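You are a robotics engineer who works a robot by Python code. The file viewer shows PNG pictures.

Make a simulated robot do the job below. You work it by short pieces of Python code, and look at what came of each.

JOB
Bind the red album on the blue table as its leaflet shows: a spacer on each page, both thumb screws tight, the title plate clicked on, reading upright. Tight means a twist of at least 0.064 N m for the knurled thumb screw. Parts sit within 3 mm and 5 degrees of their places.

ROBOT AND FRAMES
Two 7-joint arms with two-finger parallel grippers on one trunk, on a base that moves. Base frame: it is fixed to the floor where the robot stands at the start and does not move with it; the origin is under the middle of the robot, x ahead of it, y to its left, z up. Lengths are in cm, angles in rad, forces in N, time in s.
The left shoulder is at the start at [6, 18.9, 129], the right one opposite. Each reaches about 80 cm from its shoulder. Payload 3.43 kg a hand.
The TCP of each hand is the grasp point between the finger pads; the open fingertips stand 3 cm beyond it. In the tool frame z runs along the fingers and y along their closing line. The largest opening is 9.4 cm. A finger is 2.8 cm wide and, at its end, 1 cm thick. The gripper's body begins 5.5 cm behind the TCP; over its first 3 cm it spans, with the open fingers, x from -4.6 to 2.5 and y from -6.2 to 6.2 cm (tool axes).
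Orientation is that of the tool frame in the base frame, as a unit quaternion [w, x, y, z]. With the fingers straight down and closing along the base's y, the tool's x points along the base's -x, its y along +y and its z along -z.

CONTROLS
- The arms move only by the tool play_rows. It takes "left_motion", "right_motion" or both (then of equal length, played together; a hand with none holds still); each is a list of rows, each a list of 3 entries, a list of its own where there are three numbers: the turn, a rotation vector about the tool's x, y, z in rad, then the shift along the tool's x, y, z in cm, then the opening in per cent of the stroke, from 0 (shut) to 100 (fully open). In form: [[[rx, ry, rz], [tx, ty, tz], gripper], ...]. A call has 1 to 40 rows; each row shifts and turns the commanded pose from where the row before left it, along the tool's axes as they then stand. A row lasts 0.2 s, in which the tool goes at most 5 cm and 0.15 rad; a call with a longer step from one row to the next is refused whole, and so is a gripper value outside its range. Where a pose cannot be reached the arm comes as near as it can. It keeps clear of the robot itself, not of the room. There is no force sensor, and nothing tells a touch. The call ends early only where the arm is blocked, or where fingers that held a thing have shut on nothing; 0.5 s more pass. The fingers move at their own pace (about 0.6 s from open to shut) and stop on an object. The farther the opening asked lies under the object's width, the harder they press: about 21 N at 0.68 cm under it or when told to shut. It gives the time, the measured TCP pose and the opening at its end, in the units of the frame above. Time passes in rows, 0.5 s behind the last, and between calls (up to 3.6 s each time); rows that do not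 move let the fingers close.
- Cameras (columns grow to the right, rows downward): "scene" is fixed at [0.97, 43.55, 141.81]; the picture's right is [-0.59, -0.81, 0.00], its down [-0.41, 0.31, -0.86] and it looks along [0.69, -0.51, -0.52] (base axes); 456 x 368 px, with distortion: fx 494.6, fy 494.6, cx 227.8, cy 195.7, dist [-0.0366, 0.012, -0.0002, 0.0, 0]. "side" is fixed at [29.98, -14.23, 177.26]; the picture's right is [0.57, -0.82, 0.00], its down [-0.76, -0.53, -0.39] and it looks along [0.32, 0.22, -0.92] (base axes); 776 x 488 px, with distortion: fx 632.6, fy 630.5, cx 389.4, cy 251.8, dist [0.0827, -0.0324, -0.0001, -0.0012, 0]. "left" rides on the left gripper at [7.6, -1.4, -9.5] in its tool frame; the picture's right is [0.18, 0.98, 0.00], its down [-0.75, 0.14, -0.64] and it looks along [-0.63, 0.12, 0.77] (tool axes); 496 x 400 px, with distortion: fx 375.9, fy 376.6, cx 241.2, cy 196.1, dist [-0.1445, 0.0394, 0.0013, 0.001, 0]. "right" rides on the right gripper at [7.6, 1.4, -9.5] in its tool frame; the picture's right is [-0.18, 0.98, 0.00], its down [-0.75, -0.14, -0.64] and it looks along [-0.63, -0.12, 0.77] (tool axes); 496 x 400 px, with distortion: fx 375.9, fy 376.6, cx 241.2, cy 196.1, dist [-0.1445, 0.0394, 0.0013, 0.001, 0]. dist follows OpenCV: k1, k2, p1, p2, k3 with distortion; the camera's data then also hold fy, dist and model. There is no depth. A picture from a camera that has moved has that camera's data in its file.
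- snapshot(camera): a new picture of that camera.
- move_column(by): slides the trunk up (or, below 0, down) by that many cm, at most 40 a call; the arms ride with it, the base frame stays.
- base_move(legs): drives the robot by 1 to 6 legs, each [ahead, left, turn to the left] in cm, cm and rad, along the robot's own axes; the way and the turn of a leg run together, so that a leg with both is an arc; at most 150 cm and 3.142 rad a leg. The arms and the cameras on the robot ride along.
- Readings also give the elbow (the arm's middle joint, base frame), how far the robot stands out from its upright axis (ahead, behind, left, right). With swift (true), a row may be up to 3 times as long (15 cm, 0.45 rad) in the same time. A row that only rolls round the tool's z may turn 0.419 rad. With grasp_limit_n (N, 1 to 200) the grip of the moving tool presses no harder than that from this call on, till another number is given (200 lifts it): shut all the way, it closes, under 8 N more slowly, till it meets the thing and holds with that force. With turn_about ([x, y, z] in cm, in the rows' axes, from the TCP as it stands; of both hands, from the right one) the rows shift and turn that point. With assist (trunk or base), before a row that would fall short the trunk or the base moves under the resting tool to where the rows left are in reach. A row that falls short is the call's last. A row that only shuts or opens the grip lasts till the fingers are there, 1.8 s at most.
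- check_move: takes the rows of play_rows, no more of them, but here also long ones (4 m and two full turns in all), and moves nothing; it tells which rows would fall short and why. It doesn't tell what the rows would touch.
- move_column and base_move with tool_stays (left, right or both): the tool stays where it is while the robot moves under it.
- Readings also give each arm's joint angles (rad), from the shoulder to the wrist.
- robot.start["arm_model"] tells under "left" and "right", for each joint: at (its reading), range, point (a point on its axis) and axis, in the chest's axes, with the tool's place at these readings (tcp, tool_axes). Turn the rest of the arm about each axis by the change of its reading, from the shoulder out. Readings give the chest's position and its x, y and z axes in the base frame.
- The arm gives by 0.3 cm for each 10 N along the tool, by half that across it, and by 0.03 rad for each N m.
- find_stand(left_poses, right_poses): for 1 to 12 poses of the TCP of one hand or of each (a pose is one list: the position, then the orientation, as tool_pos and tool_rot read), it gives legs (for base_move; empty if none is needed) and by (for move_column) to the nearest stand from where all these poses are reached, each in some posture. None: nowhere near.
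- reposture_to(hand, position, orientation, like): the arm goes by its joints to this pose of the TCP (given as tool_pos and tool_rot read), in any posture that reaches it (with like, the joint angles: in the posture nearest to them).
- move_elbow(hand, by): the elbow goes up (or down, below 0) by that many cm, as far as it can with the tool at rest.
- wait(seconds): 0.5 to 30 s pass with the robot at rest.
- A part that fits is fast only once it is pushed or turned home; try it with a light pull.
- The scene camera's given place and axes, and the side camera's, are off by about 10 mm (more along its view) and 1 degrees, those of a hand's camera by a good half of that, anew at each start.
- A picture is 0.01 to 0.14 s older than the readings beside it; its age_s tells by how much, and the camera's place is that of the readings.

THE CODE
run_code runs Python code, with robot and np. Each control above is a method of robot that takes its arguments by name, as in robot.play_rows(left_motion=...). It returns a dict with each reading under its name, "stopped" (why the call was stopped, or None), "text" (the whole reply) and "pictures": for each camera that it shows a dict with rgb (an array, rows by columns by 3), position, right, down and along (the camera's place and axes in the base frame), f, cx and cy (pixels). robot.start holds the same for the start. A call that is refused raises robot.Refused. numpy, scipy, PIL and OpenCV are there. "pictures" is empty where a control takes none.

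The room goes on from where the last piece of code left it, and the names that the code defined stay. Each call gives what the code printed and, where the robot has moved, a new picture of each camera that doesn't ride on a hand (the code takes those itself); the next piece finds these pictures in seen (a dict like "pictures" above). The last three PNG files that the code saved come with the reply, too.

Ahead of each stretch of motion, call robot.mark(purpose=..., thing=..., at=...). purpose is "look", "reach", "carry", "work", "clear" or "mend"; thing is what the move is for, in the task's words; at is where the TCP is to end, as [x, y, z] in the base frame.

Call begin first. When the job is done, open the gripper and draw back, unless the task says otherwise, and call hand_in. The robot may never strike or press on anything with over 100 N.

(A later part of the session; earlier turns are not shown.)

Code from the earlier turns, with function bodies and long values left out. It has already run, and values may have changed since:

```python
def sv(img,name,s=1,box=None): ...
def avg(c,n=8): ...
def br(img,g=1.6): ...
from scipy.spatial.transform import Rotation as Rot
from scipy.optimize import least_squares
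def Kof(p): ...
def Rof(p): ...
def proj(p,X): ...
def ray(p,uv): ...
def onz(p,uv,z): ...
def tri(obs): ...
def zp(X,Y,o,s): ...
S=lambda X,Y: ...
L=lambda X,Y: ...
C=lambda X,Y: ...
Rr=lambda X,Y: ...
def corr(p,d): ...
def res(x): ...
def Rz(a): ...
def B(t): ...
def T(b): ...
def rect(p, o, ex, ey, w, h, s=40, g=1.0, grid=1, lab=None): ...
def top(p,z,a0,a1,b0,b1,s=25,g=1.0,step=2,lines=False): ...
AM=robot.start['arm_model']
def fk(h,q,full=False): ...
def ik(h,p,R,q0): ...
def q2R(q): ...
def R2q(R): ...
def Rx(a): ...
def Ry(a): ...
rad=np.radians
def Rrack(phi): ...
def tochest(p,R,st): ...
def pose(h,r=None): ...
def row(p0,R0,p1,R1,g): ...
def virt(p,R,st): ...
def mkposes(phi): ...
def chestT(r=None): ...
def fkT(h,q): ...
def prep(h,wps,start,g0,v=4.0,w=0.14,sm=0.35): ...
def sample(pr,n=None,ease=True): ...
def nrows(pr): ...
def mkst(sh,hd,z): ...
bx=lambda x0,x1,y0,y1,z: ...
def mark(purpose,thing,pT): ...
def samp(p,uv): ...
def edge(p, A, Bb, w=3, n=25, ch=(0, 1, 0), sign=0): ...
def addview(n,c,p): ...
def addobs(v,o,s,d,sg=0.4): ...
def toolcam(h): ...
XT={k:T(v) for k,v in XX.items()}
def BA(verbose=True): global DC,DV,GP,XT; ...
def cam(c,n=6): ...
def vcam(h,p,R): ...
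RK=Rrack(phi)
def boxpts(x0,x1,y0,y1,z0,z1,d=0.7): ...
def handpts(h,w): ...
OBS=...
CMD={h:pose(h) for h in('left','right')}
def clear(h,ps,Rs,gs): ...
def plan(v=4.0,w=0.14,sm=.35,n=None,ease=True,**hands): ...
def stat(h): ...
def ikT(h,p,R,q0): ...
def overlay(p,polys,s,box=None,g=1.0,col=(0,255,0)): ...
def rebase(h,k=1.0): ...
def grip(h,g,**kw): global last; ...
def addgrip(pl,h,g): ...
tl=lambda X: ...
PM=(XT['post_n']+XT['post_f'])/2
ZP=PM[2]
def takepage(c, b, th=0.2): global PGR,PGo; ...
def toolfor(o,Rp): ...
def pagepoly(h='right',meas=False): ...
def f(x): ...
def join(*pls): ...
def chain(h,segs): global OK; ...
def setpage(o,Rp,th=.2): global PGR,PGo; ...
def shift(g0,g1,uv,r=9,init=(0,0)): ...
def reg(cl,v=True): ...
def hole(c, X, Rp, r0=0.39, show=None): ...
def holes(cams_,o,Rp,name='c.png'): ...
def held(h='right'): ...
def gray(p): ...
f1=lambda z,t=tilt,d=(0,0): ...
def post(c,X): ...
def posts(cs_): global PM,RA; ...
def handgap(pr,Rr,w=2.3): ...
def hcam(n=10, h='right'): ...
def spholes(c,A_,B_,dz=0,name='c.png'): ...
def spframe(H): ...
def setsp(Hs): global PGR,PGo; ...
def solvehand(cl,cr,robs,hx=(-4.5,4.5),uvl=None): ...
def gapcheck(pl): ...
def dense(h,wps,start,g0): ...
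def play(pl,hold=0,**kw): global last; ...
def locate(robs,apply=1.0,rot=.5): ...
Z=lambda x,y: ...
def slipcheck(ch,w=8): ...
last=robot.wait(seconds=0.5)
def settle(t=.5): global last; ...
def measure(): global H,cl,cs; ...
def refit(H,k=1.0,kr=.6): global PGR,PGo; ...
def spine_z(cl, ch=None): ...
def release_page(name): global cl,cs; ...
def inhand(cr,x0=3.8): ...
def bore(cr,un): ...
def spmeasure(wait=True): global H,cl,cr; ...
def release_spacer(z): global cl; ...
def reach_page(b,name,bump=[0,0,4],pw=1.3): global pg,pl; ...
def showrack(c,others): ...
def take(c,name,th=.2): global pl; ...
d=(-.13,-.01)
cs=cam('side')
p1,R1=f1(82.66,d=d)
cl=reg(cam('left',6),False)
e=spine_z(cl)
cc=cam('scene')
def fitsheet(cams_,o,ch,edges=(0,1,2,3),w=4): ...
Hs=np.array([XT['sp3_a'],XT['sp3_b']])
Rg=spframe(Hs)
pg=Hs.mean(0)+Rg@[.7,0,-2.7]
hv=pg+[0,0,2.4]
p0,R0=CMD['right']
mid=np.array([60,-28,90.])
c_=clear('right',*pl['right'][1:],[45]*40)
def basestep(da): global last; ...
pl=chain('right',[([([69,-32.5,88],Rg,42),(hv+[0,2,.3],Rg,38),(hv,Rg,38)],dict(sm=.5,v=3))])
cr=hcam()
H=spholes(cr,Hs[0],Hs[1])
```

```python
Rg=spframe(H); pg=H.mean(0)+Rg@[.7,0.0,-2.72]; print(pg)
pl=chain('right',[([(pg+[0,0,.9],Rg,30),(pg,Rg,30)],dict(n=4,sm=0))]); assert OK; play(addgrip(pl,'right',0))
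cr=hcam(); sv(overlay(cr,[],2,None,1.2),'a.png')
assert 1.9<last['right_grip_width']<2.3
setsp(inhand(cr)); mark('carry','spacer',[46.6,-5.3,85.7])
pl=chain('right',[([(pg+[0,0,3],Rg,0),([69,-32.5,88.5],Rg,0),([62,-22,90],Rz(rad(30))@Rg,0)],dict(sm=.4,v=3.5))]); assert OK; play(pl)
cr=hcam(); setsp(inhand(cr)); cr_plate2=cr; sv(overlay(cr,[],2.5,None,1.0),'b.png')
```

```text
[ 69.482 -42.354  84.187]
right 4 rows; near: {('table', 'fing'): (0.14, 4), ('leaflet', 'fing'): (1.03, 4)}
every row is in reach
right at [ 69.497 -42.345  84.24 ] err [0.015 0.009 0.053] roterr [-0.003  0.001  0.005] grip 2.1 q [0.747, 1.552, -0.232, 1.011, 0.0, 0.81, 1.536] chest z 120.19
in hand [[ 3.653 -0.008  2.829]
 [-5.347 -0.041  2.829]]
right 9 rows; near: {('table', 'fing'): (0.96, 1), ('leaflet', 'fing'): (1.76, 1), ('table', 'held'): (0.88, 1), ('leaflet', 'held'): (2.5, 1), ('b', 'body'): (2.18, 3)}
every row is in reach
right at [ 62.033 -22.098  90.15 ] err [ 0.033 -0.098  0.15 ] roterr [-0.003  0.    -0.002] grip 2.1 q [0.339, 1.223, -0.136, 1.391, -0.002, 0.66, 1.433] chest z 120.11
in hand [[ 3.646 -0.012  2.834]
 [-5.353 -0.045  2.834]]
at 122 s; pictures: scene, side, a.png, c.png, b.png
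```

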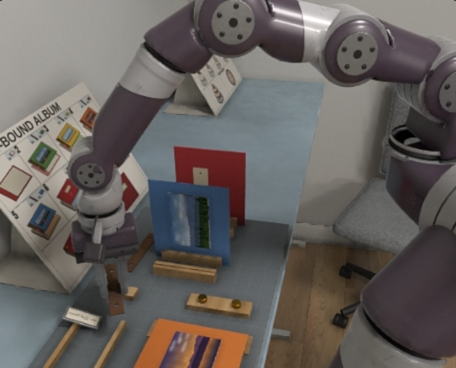

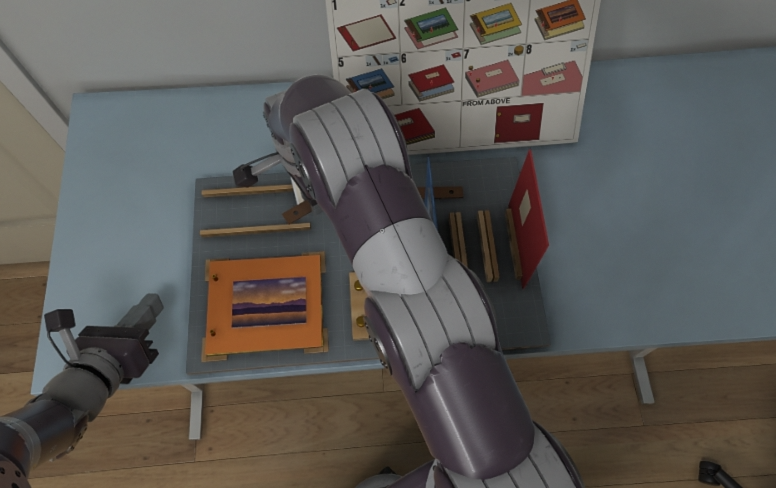

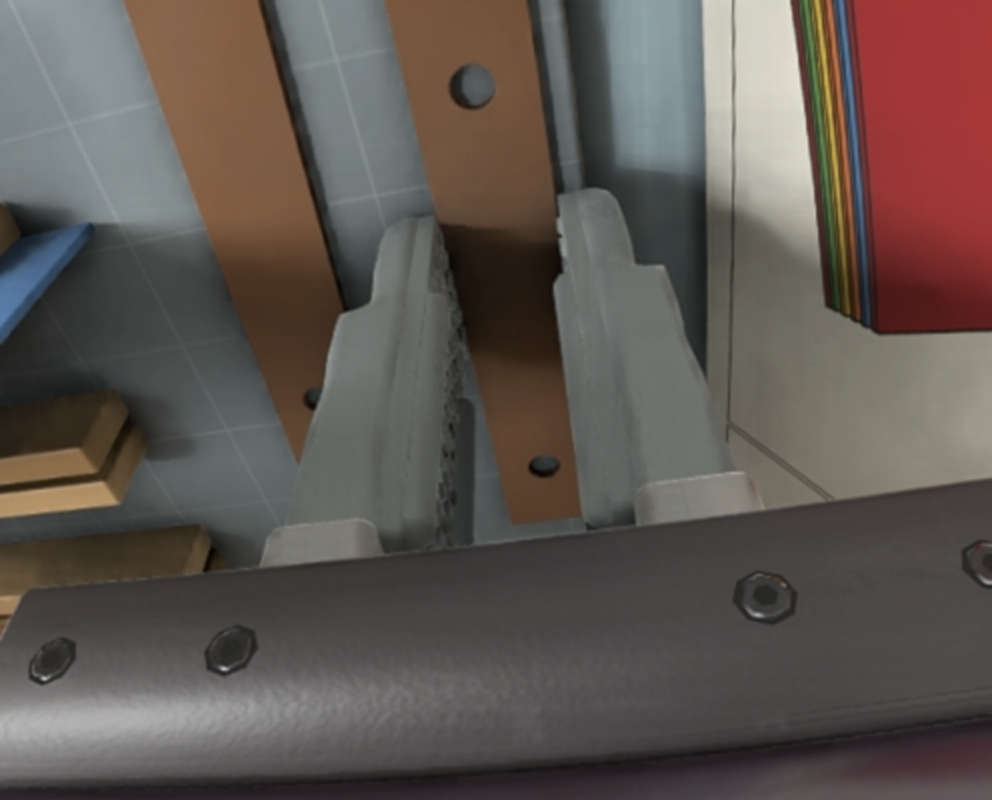

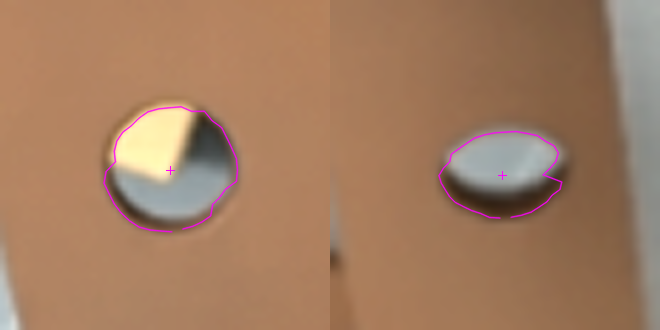

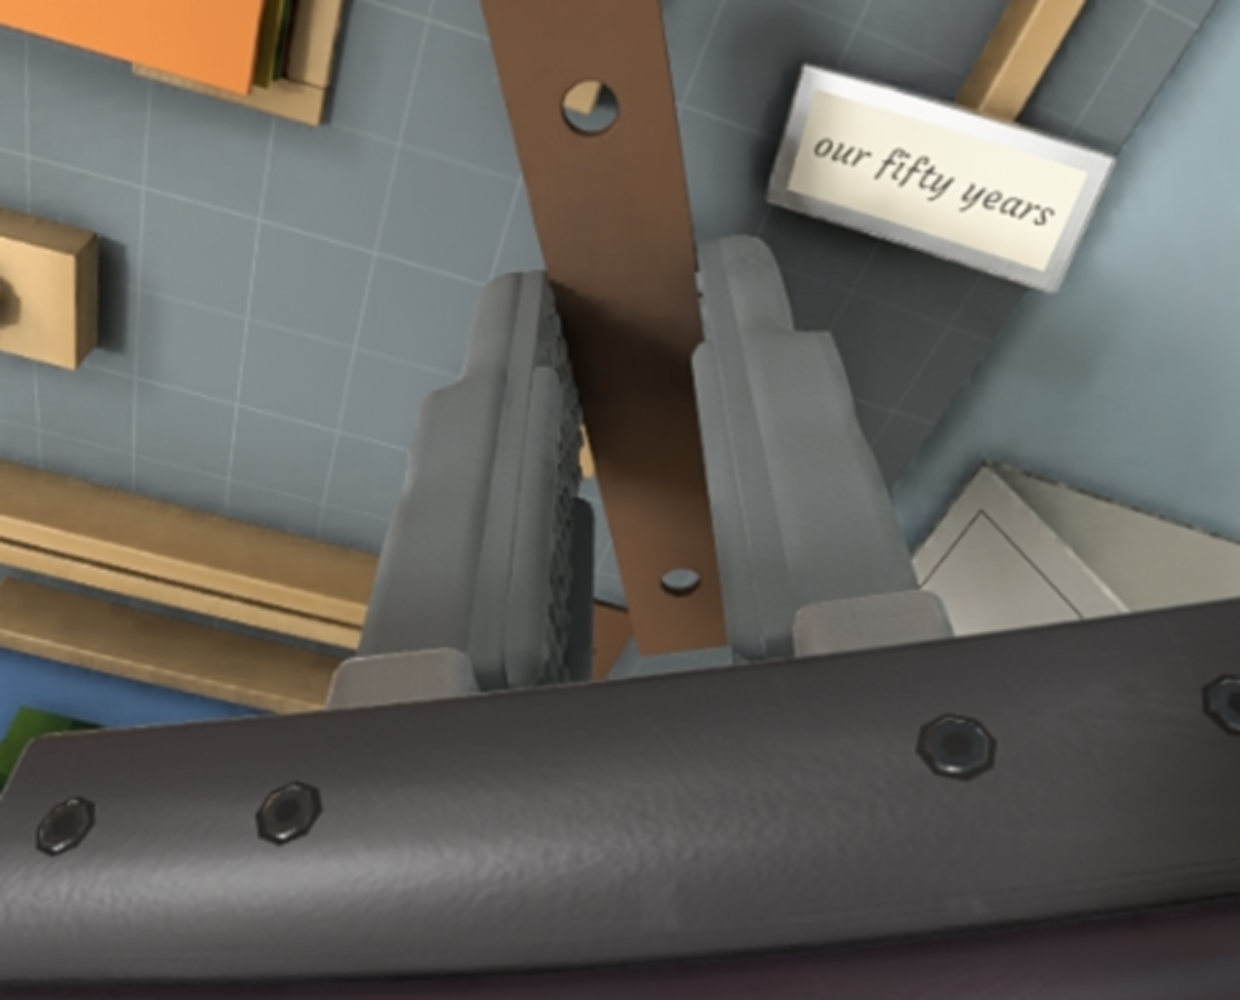

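```python
c0=dict(CMD); m0={h:pose(h) for h in CMD}
basestep([-4.4,-.05])
CMD['right']=(c0['right'][0]+pose('right')[0]-m0['right'][0],c0['right'][1]); CMD['left']=pose('left'); settle(); stat('right')
cl=reg(cam('left',10)); cs=cam('side'); posts([cl,cs])
ph,Rh=f1(ZP+.8,0,(.05,-.05))
pl=chain('right',[([(ph+[0,-.5,1.7],Rh,0),(ph,Rh,0)],dict(sm=.4,v=3.5))]); assert gapcheck(pl)>1.2; assert OK; play(pl)
e=spmeasure(); print(e)
```

```text
None None [ 17.86  -24.06    1.399] [ 14.17  -26.97    1.389]
moved [-4.699  0.085  0.   ]
left at [40.557  3.259 88.22 ] err [-0.071  0.237  0.036] roterr [-0.001 -0.001  0.004] grip 0.0 q [-0.204, 1.138, 0.478, 1.166, 2.073, 0.838, 0.641] chest z 120.09
right at [ 57.612 -22.021  89.94 ] err [ 0.235  0.529 -0.06 ] roterr [-0.003  0.     0.008] grip 2.1 q [0.339, 1.225, -0.136, 1.389, -0.002, 0.661, 1.433] chest z 120.09
right at [ 57.607 -22.042  89.95 ] err [ 0.028 -0.12   0.16 ] roterr [-0.003  0.    -0.002] grip 2.1 q [0.339, 1.223, -0.136, 1.393, -0.002, 0.66, 1.433] chest z 120.09
[([-0.18000000715255737, -1.059999942779541], 1.0), ([-0.20999999344348907, -1.2899999618530273], 0.999), ([-0.33000001311302185, -1.7599999904632568], 0.999), ([-0.2800000011920929, -1.899999976158142], 0.998), ([-0.6100000143051147, -1.340000033378601], 0.999), ([-0.4000000059604645, -1.2699999809265137], 0.995), ([-0.05999999865889549, -0.41999998688697815], 0.997)]
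post_n [42.852 -5.293 83.72 ] [array([42.852, -5.283, 83.72 ]), array([42.862, -5.283, 83.72 ])]
post_f [51.863 -5.307 83.722] [array([51.853, -5.297, 83.722]), array([51.873, -5.307, 83.722])]
right 10 rows; near: {('posts', 'fing'): (0.88, 10), ('posts', 'held'): (0.52, 10), ('album', 'fing'): (1.46, 10), ('album', 'held'): (1.37, 10)}
every row is in reach
gap to left hand 2.398256050554857
right at [46.633 -5.294 87.49 ] err [0.08  0.02  0.135] roterr [-0.002  0.005  0.   ] grip 2.1 q [-0.065, 1.26, -0.087, 1.339, 0.002, 0.628, 0.773] chest z 120.11
bore area px 22.9375
[ 1.707 -8.304]
[-0.041  0.023  0.173 -0.001  0.004  0.002] [-0.6  0.2  0.9 -0.   0.5  0.5 -0.1  2.1  0.4  0.5 -0.5 -1.5]
[[ 0.    -0.037  0.989]
 [-0.005 -0.019  0.951]]
0.036696517656886585
at 126 s; pictures: scene, side, a.png
```

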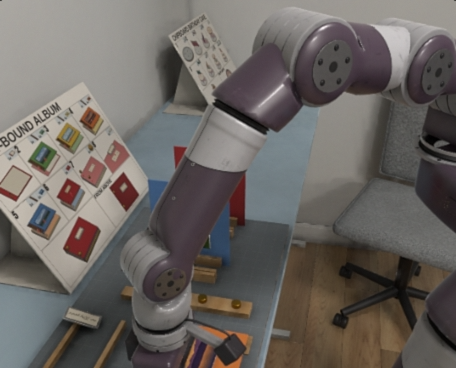

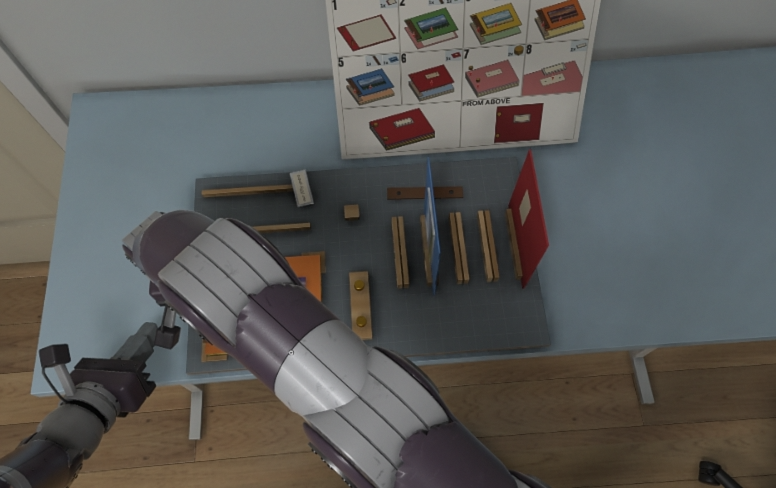

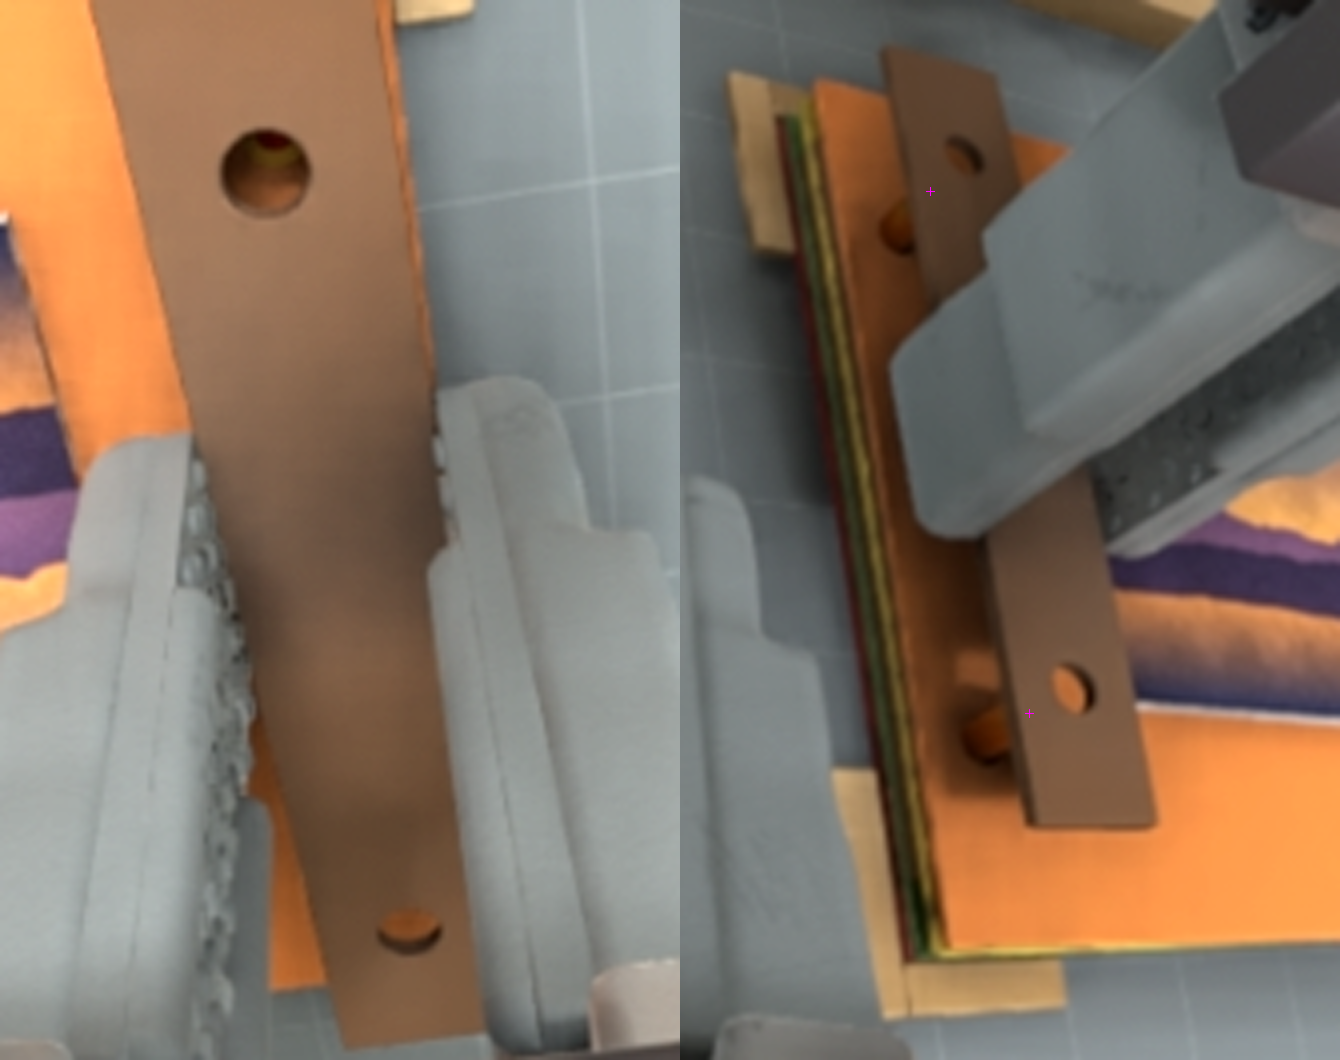

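```python
refit(H+[.04,0,0],1,.5)
pl=chain('right',[([(*f1(ZP+.4,0),0)],dict(n=2))]); assert OK; play(pl)
e=spmeasure(); print(e)
if e<.1:
    refit(H,.8,.5)
    pl=chain('right',[([(*f1(ZP+.34,0),0)],dict(n=1)),([(*f1(ZP,0),0)],dict(n=3,ease=False))]); assert OK; play(pl)
    spmeasure(False)
```

```text
right 2 rows; near: {('posts', 'fing'): (0.66, 2), ('album', 'fing'): (0.88, 2), ('posts', 'held'): (-0.06, 2), ('album', 'held'): (0.79, 2)}
every row is in reach
right at [46.657 -5.391 86.83 ] err [ 0.146 -0.106  0.046] roterr [-0.002  0.007  0.   ] grip 2.1 q [-0.063, 1.274, -0.084, 1.328, 0.002, 0.623, 0.771] chest z 120.11
bore area px 47.4375
[ 1.772 -6.679]
[ 0.099 -0.063 -0.016 -0.001  0.004  0.001] [ 0.4 -0.2 -0.3 -0.   0.4  0.2 -0.2  0.7  0.2 -0.3 -0.1 -0.2]
[[ 0.09  -0.07   0.401]
 [ 0.084 -0.061  0.36 ]]
0.11366962310192474
at 128 s; pictures: scene, side, a.png
```

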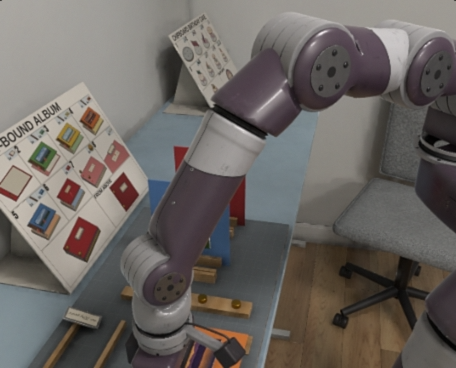

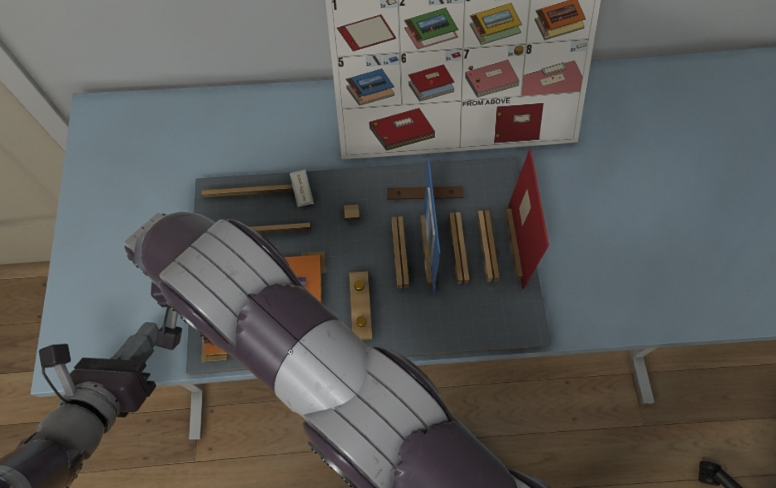

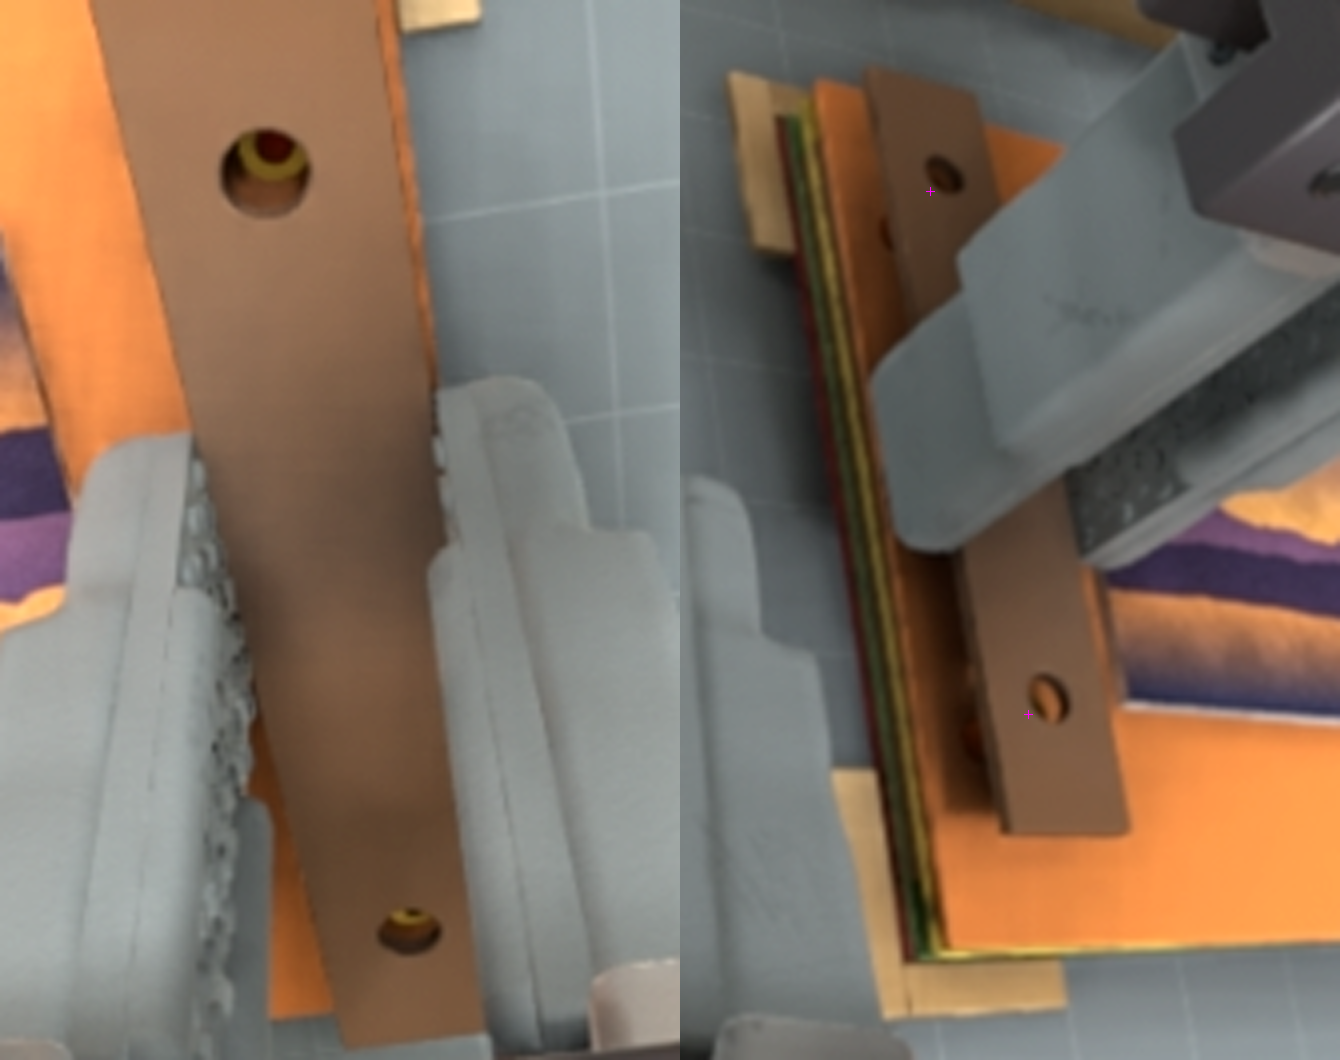

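```python
refit(H,.85,.5)
pl=chain('right',[([(*f1(ZP+.28,0),0)],dict(n=1)),([(*f1(ZP+.05,0),0)],dict(n=3,ease=False))]); assert OK; play(pl)
spmeasure(False)
```

```text
right 4 rows; near: {('posts', 'fing'): (0.68, 4), ('album', 'fing'): (0.54, 4), ('posts', 'held'): (-0.35, 4), ('album', 'held'): (0.44, 4), ('table', 'held'): (2.29, 4), ('table', 'fing'): (2.39, 4)}
every row is in reach
right at [46.595 -5.262 86.79 ] err [ 0.163 -0.033  0.342] roterr [ 0.003  0.005 -0.001] grip 2.1 q [-0.065, 1.278, -0.084, 1.325, 0.0, 0.62, 0.775] chest z 120.08
bore area px 56.6875
[ 0.287 -6.217]
[ 0.112 -0.026  0.233  0.001  0.002  0.001] [ 0.4 -0.1  0.8 -0.   0.   0.3 -0.3 -0.4  0.2  0.2  0.   0.1]
[[ 0.109 -0.027  0.292]
 [ 0.104 -0.019  0.27 ]]
at 129 s; pictures: scene, side, a.png
```

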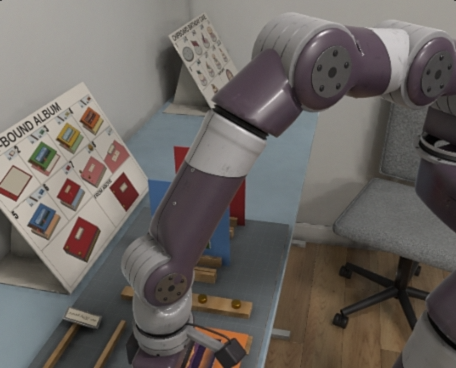

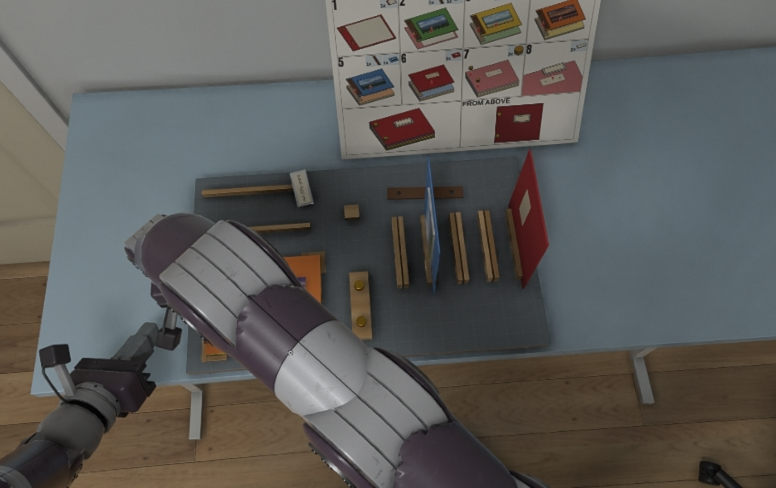

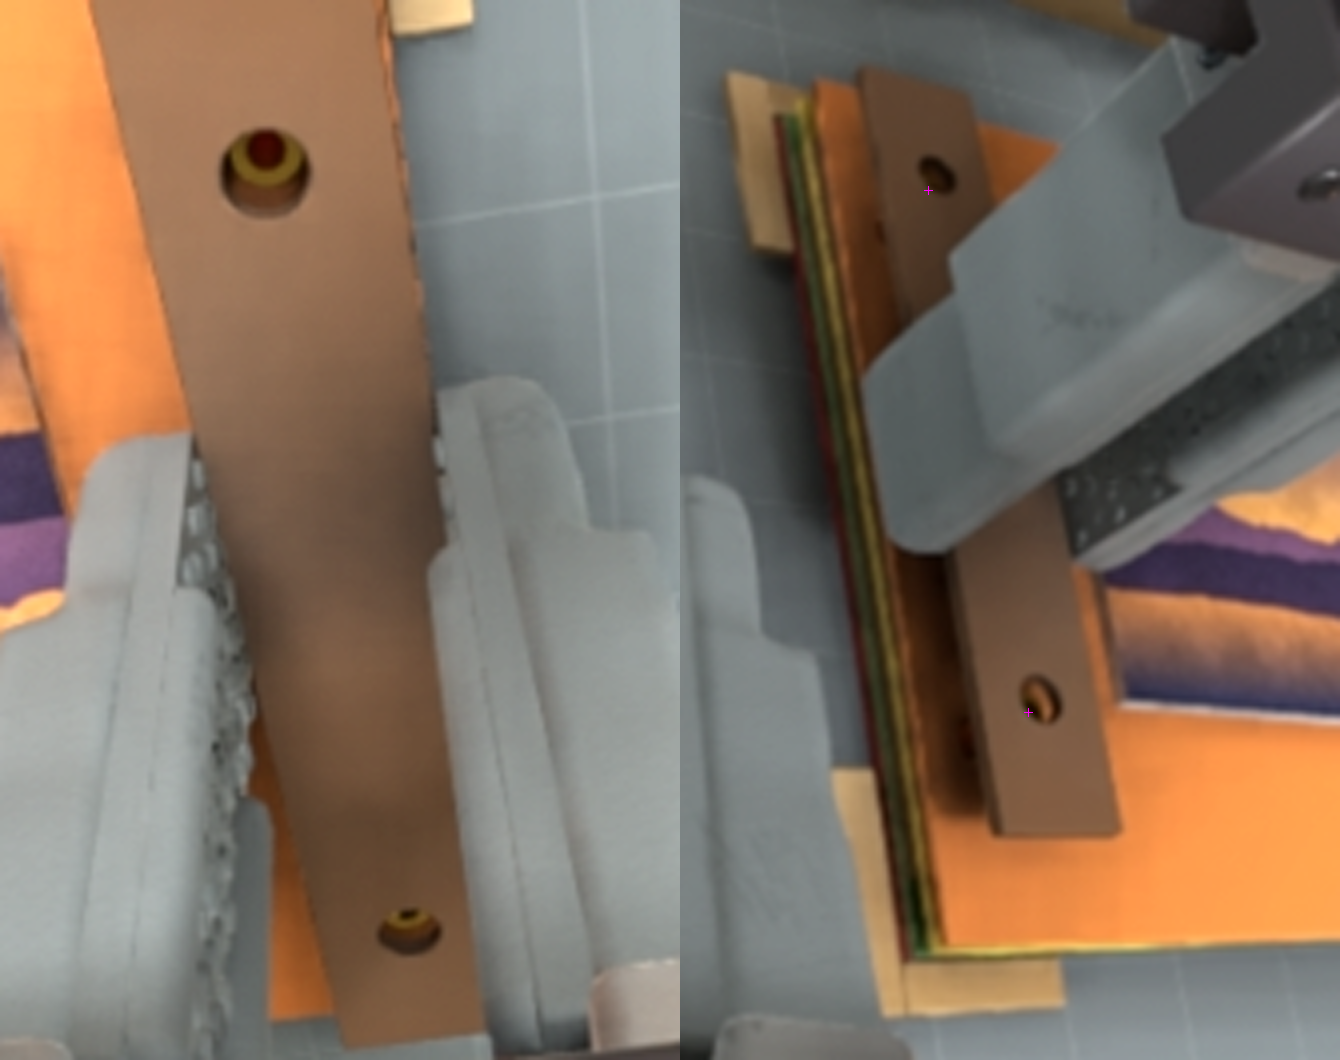

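```python
o,Rp=held(); Hh=np.array([o-4.5*Rp[:,0],o+4.5*Rp[:,0]]); refit(Hh+[.14,-.02,0],1,0)
pl=chain('right',[([(*f1(ZP+.2,0),0)],dict(n=2,ease=False)),([(*f1(ZP+.02,0),0)],dict(n=2,ease=False))]); assert OK; play(pl)
spmeasure(False)
```

```text
right 4 rows; near: {('table', 'fing'): (2.36, 4), ('posts', 'fing'): (0.66, 4), ('album', 'fing'): (0.51, 4), ('table', 'held'): (2.26, 4), ('posts', 'held'): (-0.35, 1), ('album', 'held'): (0.41, 4)}
every row is in reach
right at [46.461 -5.347 86.6  ] err [ 0.17  -0.137  0.182] roterr [ 0.002 -0.001 -0.001] grip 2.1 q [-0.07, 1.274, -0.077, 1.335, -0.005, 0.604, 0.784] chest z 120.16
bore area px 51.0
[-0.069  2.597]
[-0.107  0.025  0.018  0.001 -0.001  0.001] [-1.5  0.7 -0.5  0.1 -0.1  0.5 -0.  -1.2  0.4  0.6 -0.   0.3]
[[-0.102  0.023  0.037]
 [-0.107  0.037  0.042]]
at 130 s; pictures: scene, side, a.png
```

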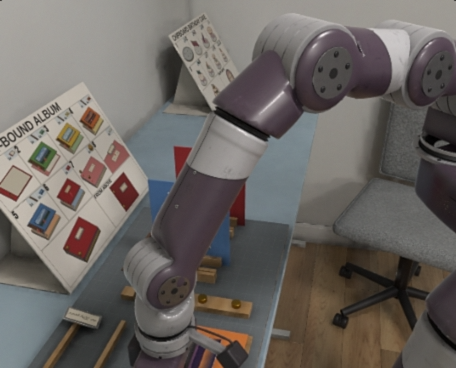

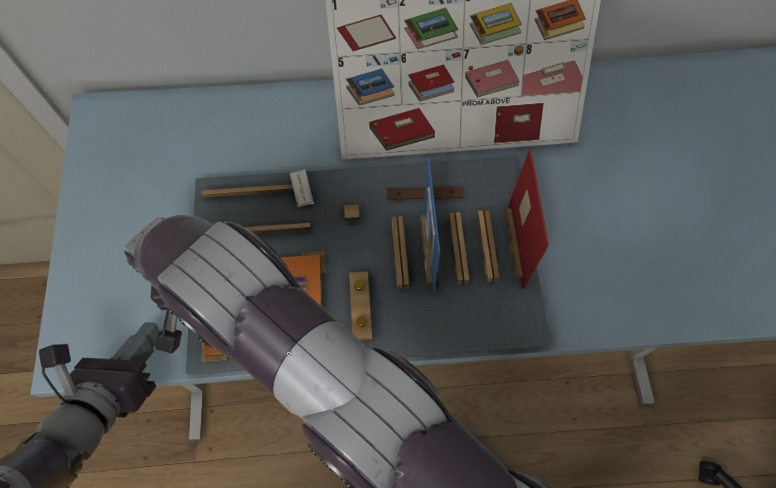

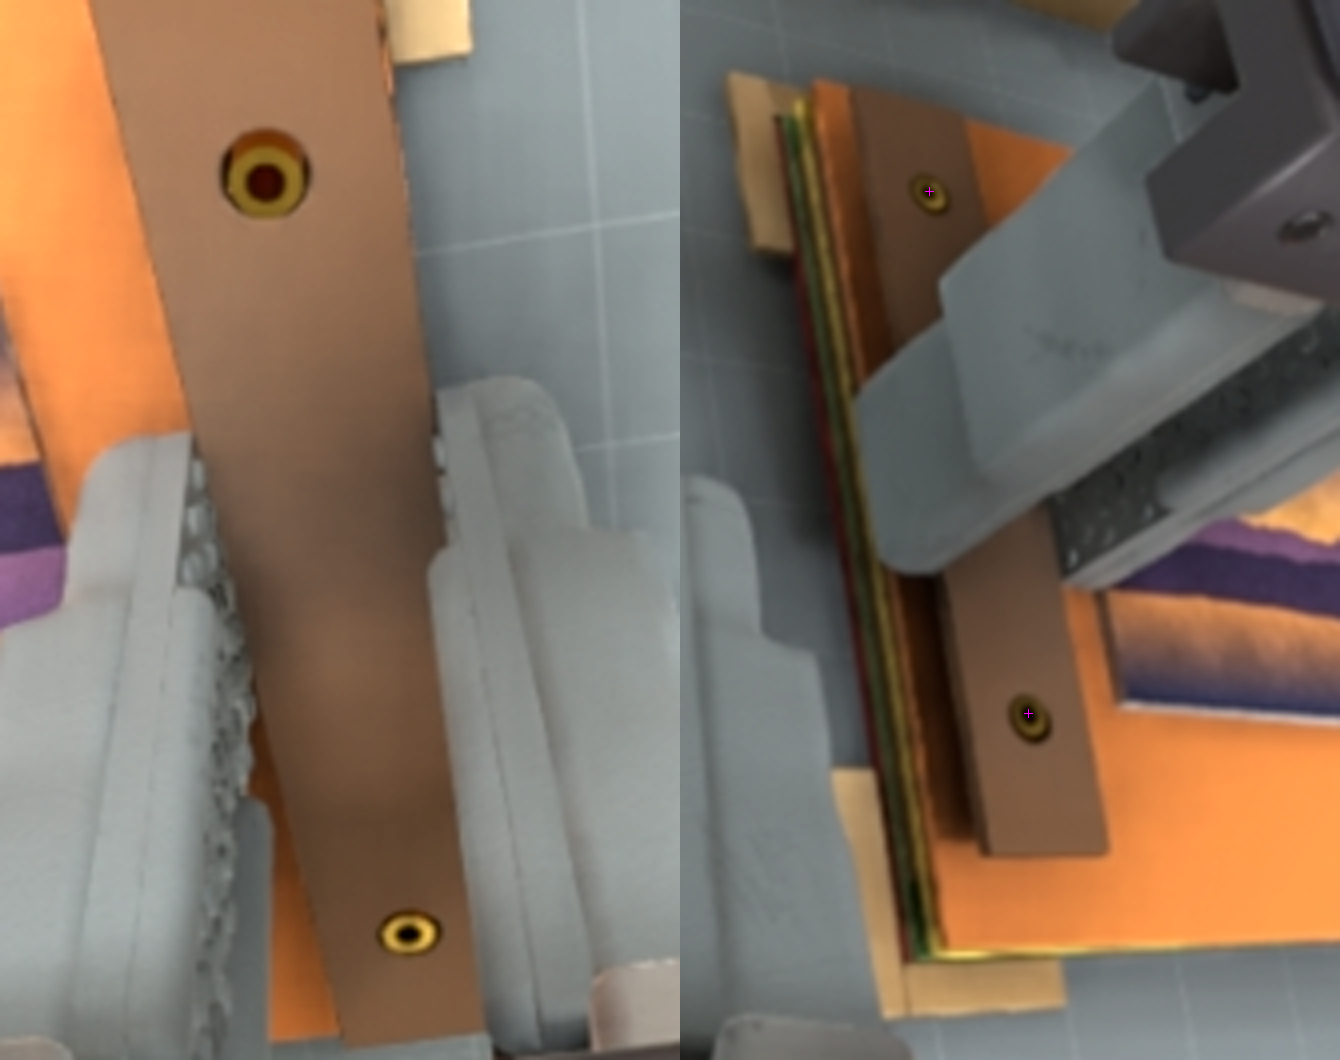

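```python
refit(H,.6,0)
release_spacer(82.95)
p,R=CMD['right']; CMD['right']=(p+[.08,-.08,.1],R)
reach_page(-39.72,'blue page',[-3,0,8],1.5)
cr=hcam(); p,R=CMD['right']; showrack('b','r')
```

```text
right 2 rows; near: {('table', 'fing'): (1.56, 2), ('posts', 'fing'): (0.67, 1), ('album', 'fing'): (-0.29, 2), ('table', 'held'): (1.46, 2), ('posts', 'held'): (-0.35, 1), ('album', 'held'): (-0.39, 2)}
every row is in reach
right at [46.356 -5.286 85.73 ] err [ 0.021 -0.049  0.114] roterr [ 0.002 -0.003 -0.001] grip 2.1 q [-0.068, 1.293, -0.073, 1.319, -0.005, 0.595, 0.784] chest z 120.17
None
right at [46.35 -5.23 85.71] err [0.016 0.007 0.094] roterr [ 0.001 -0.    -0.001] grip 2.7 q [-0.07, 1.295, -0.075, 1.316, -0.003, 0.6, 0.784] chest z 120.17
right 2 rows; near: {('table', 'fing'): (2.21, 1), ('posts', 'fing'): (1.0, 1), ('album', 'fing'): (0.36, 1)}
every row is in reach
right at [46.416 -5.181 88.31 ] err [0.082 0.057 0.094] roterr [ 0.002 -0.001 -0.001] grip 2.7 q [-0.07, 1.229, -0.077, 1.358, -0.003, 0.625, 0.784] chest z 120.16
post_n [42.855 -5.283 83.72 ] [array([42.825, -5.303, 83.72 ])]
post_f [51.86  -5.3   83.722] [array([51.82 , -5.29 , 83.722])]
right 19 rows; near: {('posts', 'fing'): (1.91, 1), ('b', 'fing'): (0.55, 17)}
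right hand would fall short: row 8, 9, 10, 11, 12, 17, 18 (row 8: joint 2, 3 at its end (1 is at the shoulder); short by 3.1 cm and 0.105 rad; another posture of the arm reaches the last pose; with assist the robot looks for a place from which the rows are in reach)
gap to left hand 2.9148118948362254
Traceback (most recent call last):
  File "code77", line 5, in <module>
    reach_page(-39.72,'blue page',[-3,0,8],1.5)
    ~~~~~~~~~~^^^^^^^^^^^^^^^^^^^^^^^^^^^^^^^^^
  File "code62", line 5, in reach_page
    pl=chain('right',[([(p0+[0,-3,1.5],R0,29),(pg+[-.6,0,6],RK,26,'j',bump,pw)],dict(sm=.6,v=3.6,w=.115)),([(pg+[0,0,.6],RK,26)],dict(n=4))]); gapcheck(pl); assert OK
                                                                                                                                                                    ^^
AssertionError
at 132 s; pictures: scene, side, b.png
```

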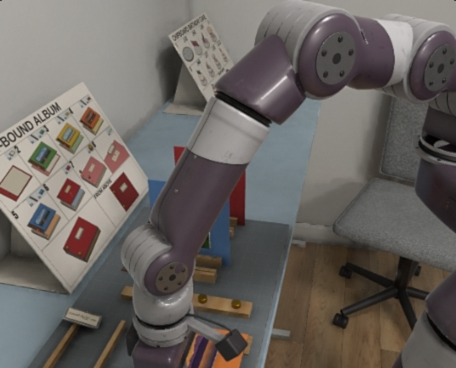

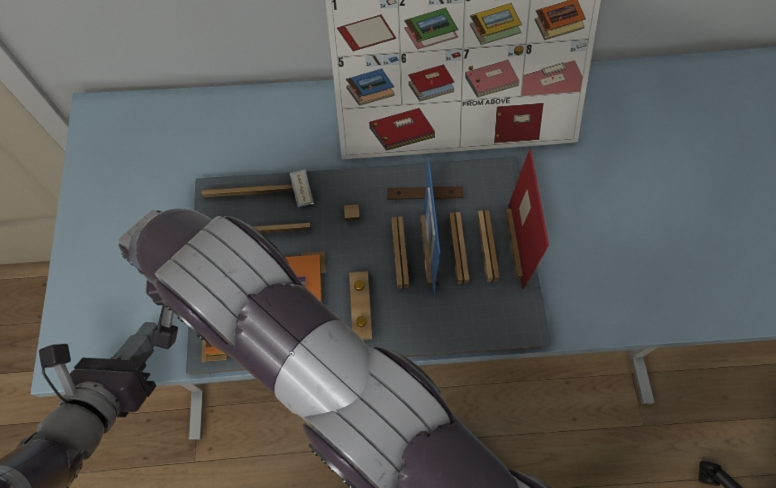

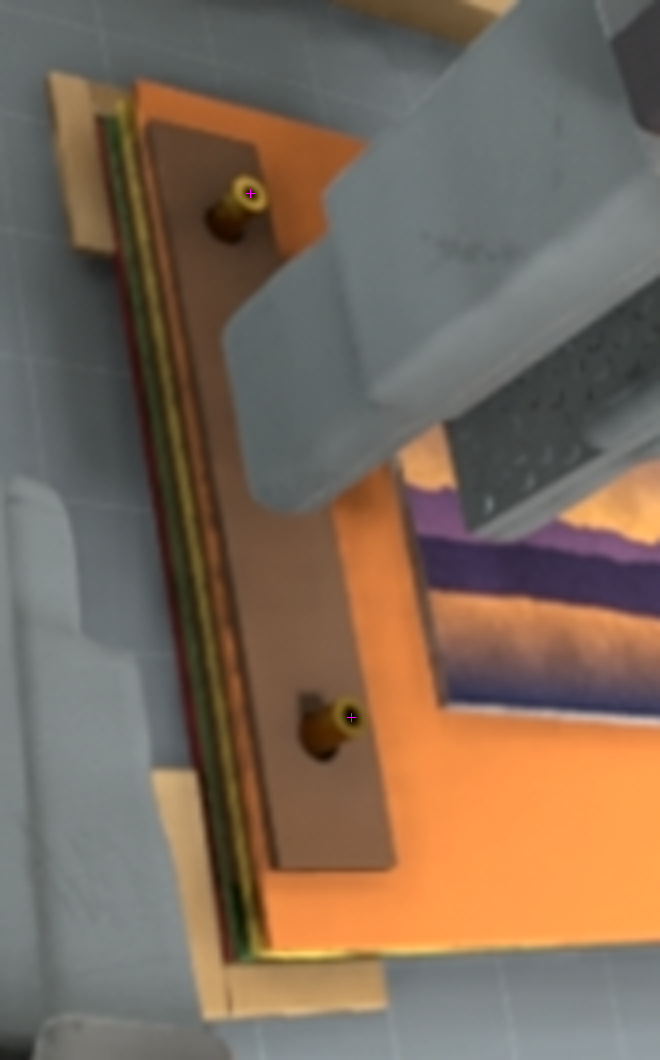

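```python
import io,contextlib
def quiet(f,*a,**k):
    with contextlib.redirect_stdout(io.StringIO()) as s: r=f(*a,**k)
    return r,s.getvalue()
p0,R0=CMD['right']
for bump,pw in [([0,0,8],1.5),([-1.5,0,8],1.5),([0,0,9],1.3),([0,0,7],1.8),([0,2,7],1.5),([-1.5,2,7],1.5),([0,-2,10],1.3),([1,0,8],1.5)]:
    pl,t=quiet(chain,'right',[([(p0+[0,-3,1.5],R0,29),(pg+[-.6,0,6],RK,26,'j',bump,pw)],dict(sm=.6,v=3.3,w=.105)),([(pg+[0,0,.6],RK,26)],dict(n=4))])
    print(bump,pw,clear('right',pl['right'][1][:-4],pl['right'][2][:-4],[26]*40),t.split('\n')[1][:170])
```

```text
[0, 0, 8] 1.5 {('posts', 'fing'): (1.89, 1), ('b', 'fing'): (2.39, 16)} right hand would fall short: row 9, 10, 11, 12, 13, 14, 18 (row 9: joint 2, 3, 7 at its end (1 is at the shoulder); short by 1.1 cm and 0.035 rad; another posture of the 
[-1.5, 0, 8] 1.5 {('posts', 'fing'): (1.89, 1), ('b', 'fing'): (2.39, 16)} right hand would fall short: row 9, 10, 11, 12, 13, 14, 18, 19 (row 9: joint 2, 3, 7 at its end (1 is at the shoulder); short by 2.3 cm and 0.07 rad; another posture of t
[0, 0, 9] 1.3 {('posts', 'fing'): (1.9, 1), ('b', 'fing'): (2.39, 16)} right hand would fall short: row 9, 10, 11, 12, 13, 15, 19 (row 9: joint 2, 3 at its end (1 is at the shoulder); short by 2.3 cm and 0.087 rad; another posture of the arm
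[0, 0, 7] 1.8 {('posts', 'fing'): (1.88, 1), ('b', 'fing'): (2.39, 16)} right hand would fall short: row 9, 10, 11, 12, 13, 15, 19 (row 9: joint 3, 7 at its end (1 is at the shoulder); short by 2.2 cm and 0.07 rad; another posture of the arm 
[0, 2, 7] 1.5 {('posts', 'fing'): (1.89, 1), ('b', 'fing'): (2.14, 14)} right hand would fall short: row 9, 10, 11, 12, 13, 14, 16, 19 (row 9: joint 2, 3, 7 at its end (1 is at the shoulder); short by 0.3 cm and 0.017 rad; another posture of 
[-1.5, 2, 7] 1.5 {('posts', 'fing'): (1.89, 1), ('b', 'fing'): (2.14, 14)} right hand would fall short: row 9, 10, 11, 12, 13, 14, 16, 18, 20 (row 9: joint 2, 3, 7 at its end (1 is at the shoulder); short by 0.7 cm and 0.017 rad; another posture
[0, -2, 10] 1.3 {('posts', 'fing'): (1.89, 1), ('b', 'fing'): (2.39, 17)} every row is in reach
[1, 0, 8] 1.5 {('posts', 'fing'): (1.89, 1), ('b', 'fing'): (2.39, 16)} right hand would fall short: row 9, 10, 11, 12, 13, 14, 17, 19 (row 9: joint 3 at its end (1 is at the shoulder); short by 2.7 cm and 0.087 rad; another posture of the ar
at 132 s; pictures: scene, side
```

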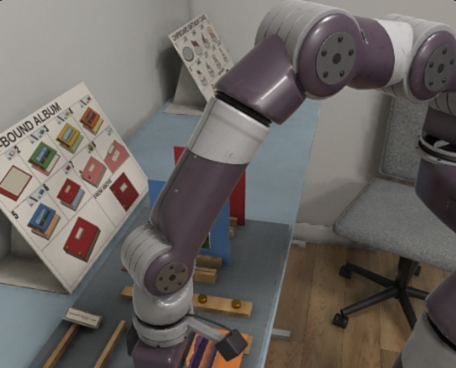

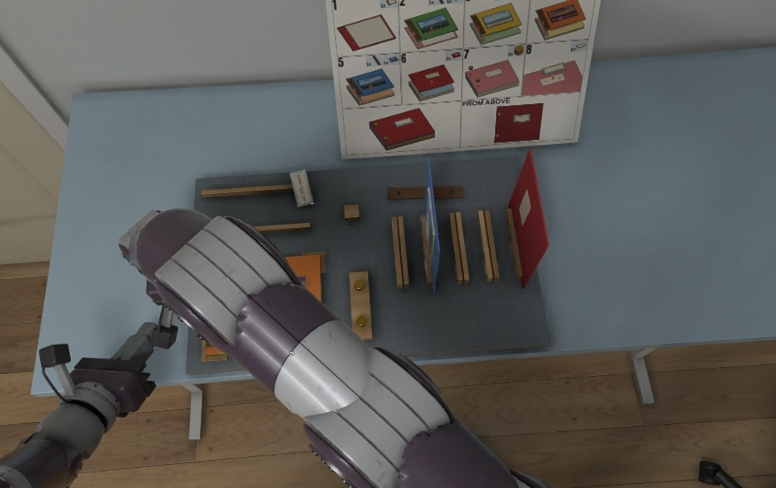

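```python
def swing(h,start,end,g0,g1,up=0,out=0,pw=1.3,n=12):
    # waypoints from a fingers-down to a level hand or back, keeping the forearm roll at 0 while the wrist is straight
    qs=np.array(last[h+'_joint angles']); q0=ikT(h,*start,qs)[0]; qq=q0.copy(); qq[4]=0; q1=ikT(h,*end,qq)[0]
    a0,b0=fkT(h,q0); a1,b1=fkT(h,q1); e0=Rot.from_matrix(b0.T@start[1]).as_rotvec(); e1=Rot.from_matrix(b1.T@end[1]).as_rotvec()
    c,A=chestT(); sh=A@np.array(AM[h]['point'][1])+c; wps=[]
    for t in np.linspace(0,1,n+1)[1:]:
        q=q0+(q1-q0)*t; qe=q0 if q[5]*q0[5]>0 else q1; u=np.clip((abs(q[5])-.3)/max(abs(qe[5])-.3,1e-3),0,1) if abs(qe[5])>.45 else abs(q[5]/qe[5]); q[4]=qe[4]*u**1.5
        a,b=fkT(h,q); rd=(a-sh)*[1,1,0]; rd/=np.linalg.norm(rd); s=np.sin(np.pi*t**pw)
        wps.append((a+(1-t)*(start[0]-a0)+t*(end[0]-a1)+s*(up*np.array([0,0,1])+out*rd),b@Rot.from_rotvec((1-t)*e0+t*e1).as_matrix(),g0+(g1-g0)*t))
    wps[-1]=(np.array(end[0]),end[1],g1); return wps
def reach_page(b,name,up=8,out=-2,pw=1.4):
    global pg,pl
    pg=np.array([45.58,b,97.25]); p0,R0=CMD['right']; s0=(p0+[0,-3,1.5],R0)
    pl=chain('right',[([(*s0,29)]+swing('right',s0,(pg+[-.6,0,6],RK),29,26,up,out,pw),dict(sm=.6,v=3.5,w=.11)),([(pg+[0,0,.6],RK,26)],dict(n=4))]); gapcheck(pl); assert OK
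    c_=clear('right',pl['right'][1][:-4],pl['right'][2][:-4],[26]*40); print(c_); assert min([9]+[v[0] for k,v in c_.items() if v[1]>1])>1.3
    mark('reach',name,pg); play(pl); settle()
reach_page(-39.72,'blue page')
cr=hcam(); p,R=CMD['right']; showrack('b','r')
```

```text
right 19 rows; near: {('posts', 'fing'): (1.93, 1), ('b', 'fing'): (0.55, 17)}
right hand would fall short: row 8, 9, 10, 11, 13, 17, 19 (row 8: joint 2, 3 at its end (1 is at the shoulder); short by 2.7 cm and 0.087 rad; another posture of the arm reaches the last pose; with assist the robot looks for a place from which the rows are in reach)
gap to left hand 2.9148118948362254
Traceback (most recent call last):
  File "code79", line 18, in <module>
    reach_page(-39.72,'blue page')
    ~~~~~~~~~~^^^^^^^^^^^^^^^^^^^^
  File "code79", line 15, in reach_page
    pl=chain('right',[([(*s0,29)]+swing('right',s0,(pg+[-.6,0,6],RK),29,26,up,out,pw),dict(sm=.6,v=3.5,w=.11)),([(pg+[0,0,.6],RK,26)],dict(n=4))]); gapcheck(pl); assert OK
                                                                                                                                                                         ^^
AssertionError
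at 132 s; pictures: scene, side
```

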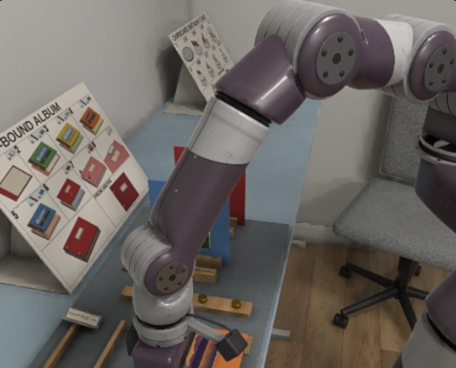

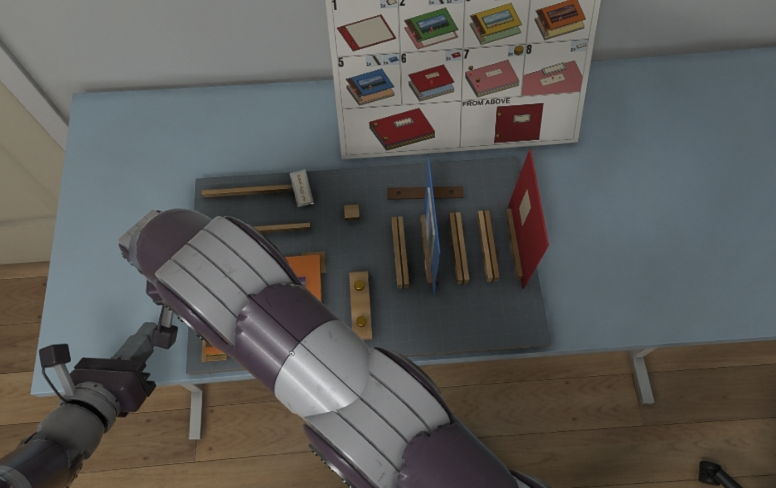

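```python
s0=(p0+[0,-3,1.5],R0)
for up,out,pw in [(8,0,1.4),(10,0,1.2),(12,0,1.0),(12,-3,1.2),(10,3,1.3),(7,3,1.8)]:
    pl,t=quiet(chain,'right',[([(*s0,29)]+swing('right',s0,(pg+[-.6,0,6],RK),29,26,up,out,pw),dict(sm=.6,v=3.5,w=.11)),([(pg+[0,0,.6],RK,26)],dict(n=4))])
    print(up,out,pw,t.split('\n')[1][:150])
for bump,pw in [([0,-2,10],1.3),([0,-3,10],1.3),([-2,-3,10],1.3),([-2,-4,10],1.3),([-2,-2,11],1.2)]:
  for v,w in[(3.3,.105),(3.7,.125)]:
    pl,t=quiet(chain,'right',[([(*s0,29),(pg+[-.6,0,6],RK,26,'j',bump,pw)],dict(sm=.6,v=v,w=w)),([(pg+[0,0,.6],RK,26)],dict(n=4))])
    print(bump,pw,v,clear('right',pl['right'][1][:-4],pl['right'][2][:-4],[26]*40),t.split('\n')[1][:150])
```

```text
8 0 1.4 right hand would fall short: row 9, 10, 11, 12, 13, 17 (row 9: joint 2, 3, 7 at its end (1 is at the shoulder); short by 3.2 cm and 0.105 rad; another
10 0 1.2 right hand would fall short: row 9, 10, 11, 12, 13, 17 (row 9: joint 2, 7 at its end (1 is at the shoulder); short by 1.1 cm and 0.035 rad; another po
12 0 1.0 every row is in reach
12 -3 1.2 every row is in reach
10 3 1.3 right hand would fall short: row 10, 11, 12, 13, 14, 18 (row 10: joint 2, 3 at its end (1 is at the shoulder); short by 2.9 cm and 0.105 rad; another 
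7 3 1.8 every row is in reach
[0, -2, 10] 1.3 3.3 {('posts', 'fing'): (1.89, 1), ('b', 'fing'): (2.39, 17)} every row is in reach
[0, -2, 10] 1.3 3.7 {('posts', 'fing'): (1.92, 1), ('b', 'fing'): (2.39, 15)} every row is in reach
[0, -3, 10] 1.3 3.3 {('posts', 'fing'): (1.9, 1), ('b', 'fing'): (2.39, 17)} every row is in reach
[0, -3, 10] 1.3 3.7 {('posts', 'fing'): (1.93, 1), ('b', 'fing'): (2.39, 15)} every row is in reach
[-2, -3, 10] 1.3 3.3 {('posts', 'fing'): (1.89, 1), ('b', 'fing'): (2.39, 17)} every row is in reach
[-2, -3, 10] 1.3 3.7 {('posts', 'fing'): (1.92, 1), ('b', 'fing'): (2.39, 15)} every row is in reach
[-2, -4, 10] 1.3 3.3 {('posts', 'fing'): (1.9, 1), ('b', 'fing'): (2.39, 17)} right hand would fall short: row 11, 12, 13, 14, 15, 16, 17, 20 (row 11: joint 2, 5 at its end (1 is at the shoulder); short by 2.5 cm and 0.105 rad; 
[-2, -4, 10] 1.3 3.7 {('posts', 'fing'): (1.93, 1), ('b', 'fing'): (2.39, 15)} every row is in reach
[-2, -2, 11] 1.2 3.3 {('posts', 'fing'): (1.91, 1), ('b', 'fing'): (2.39, 17)} every row is in reach
[-2, -2, 11] 1.2 3.7 {('posts', 'fing'): (1.94, 1), ('b', 'fing'): (2.39, 15)} every row is in reach
at 132 s; pictures: scene, side
```

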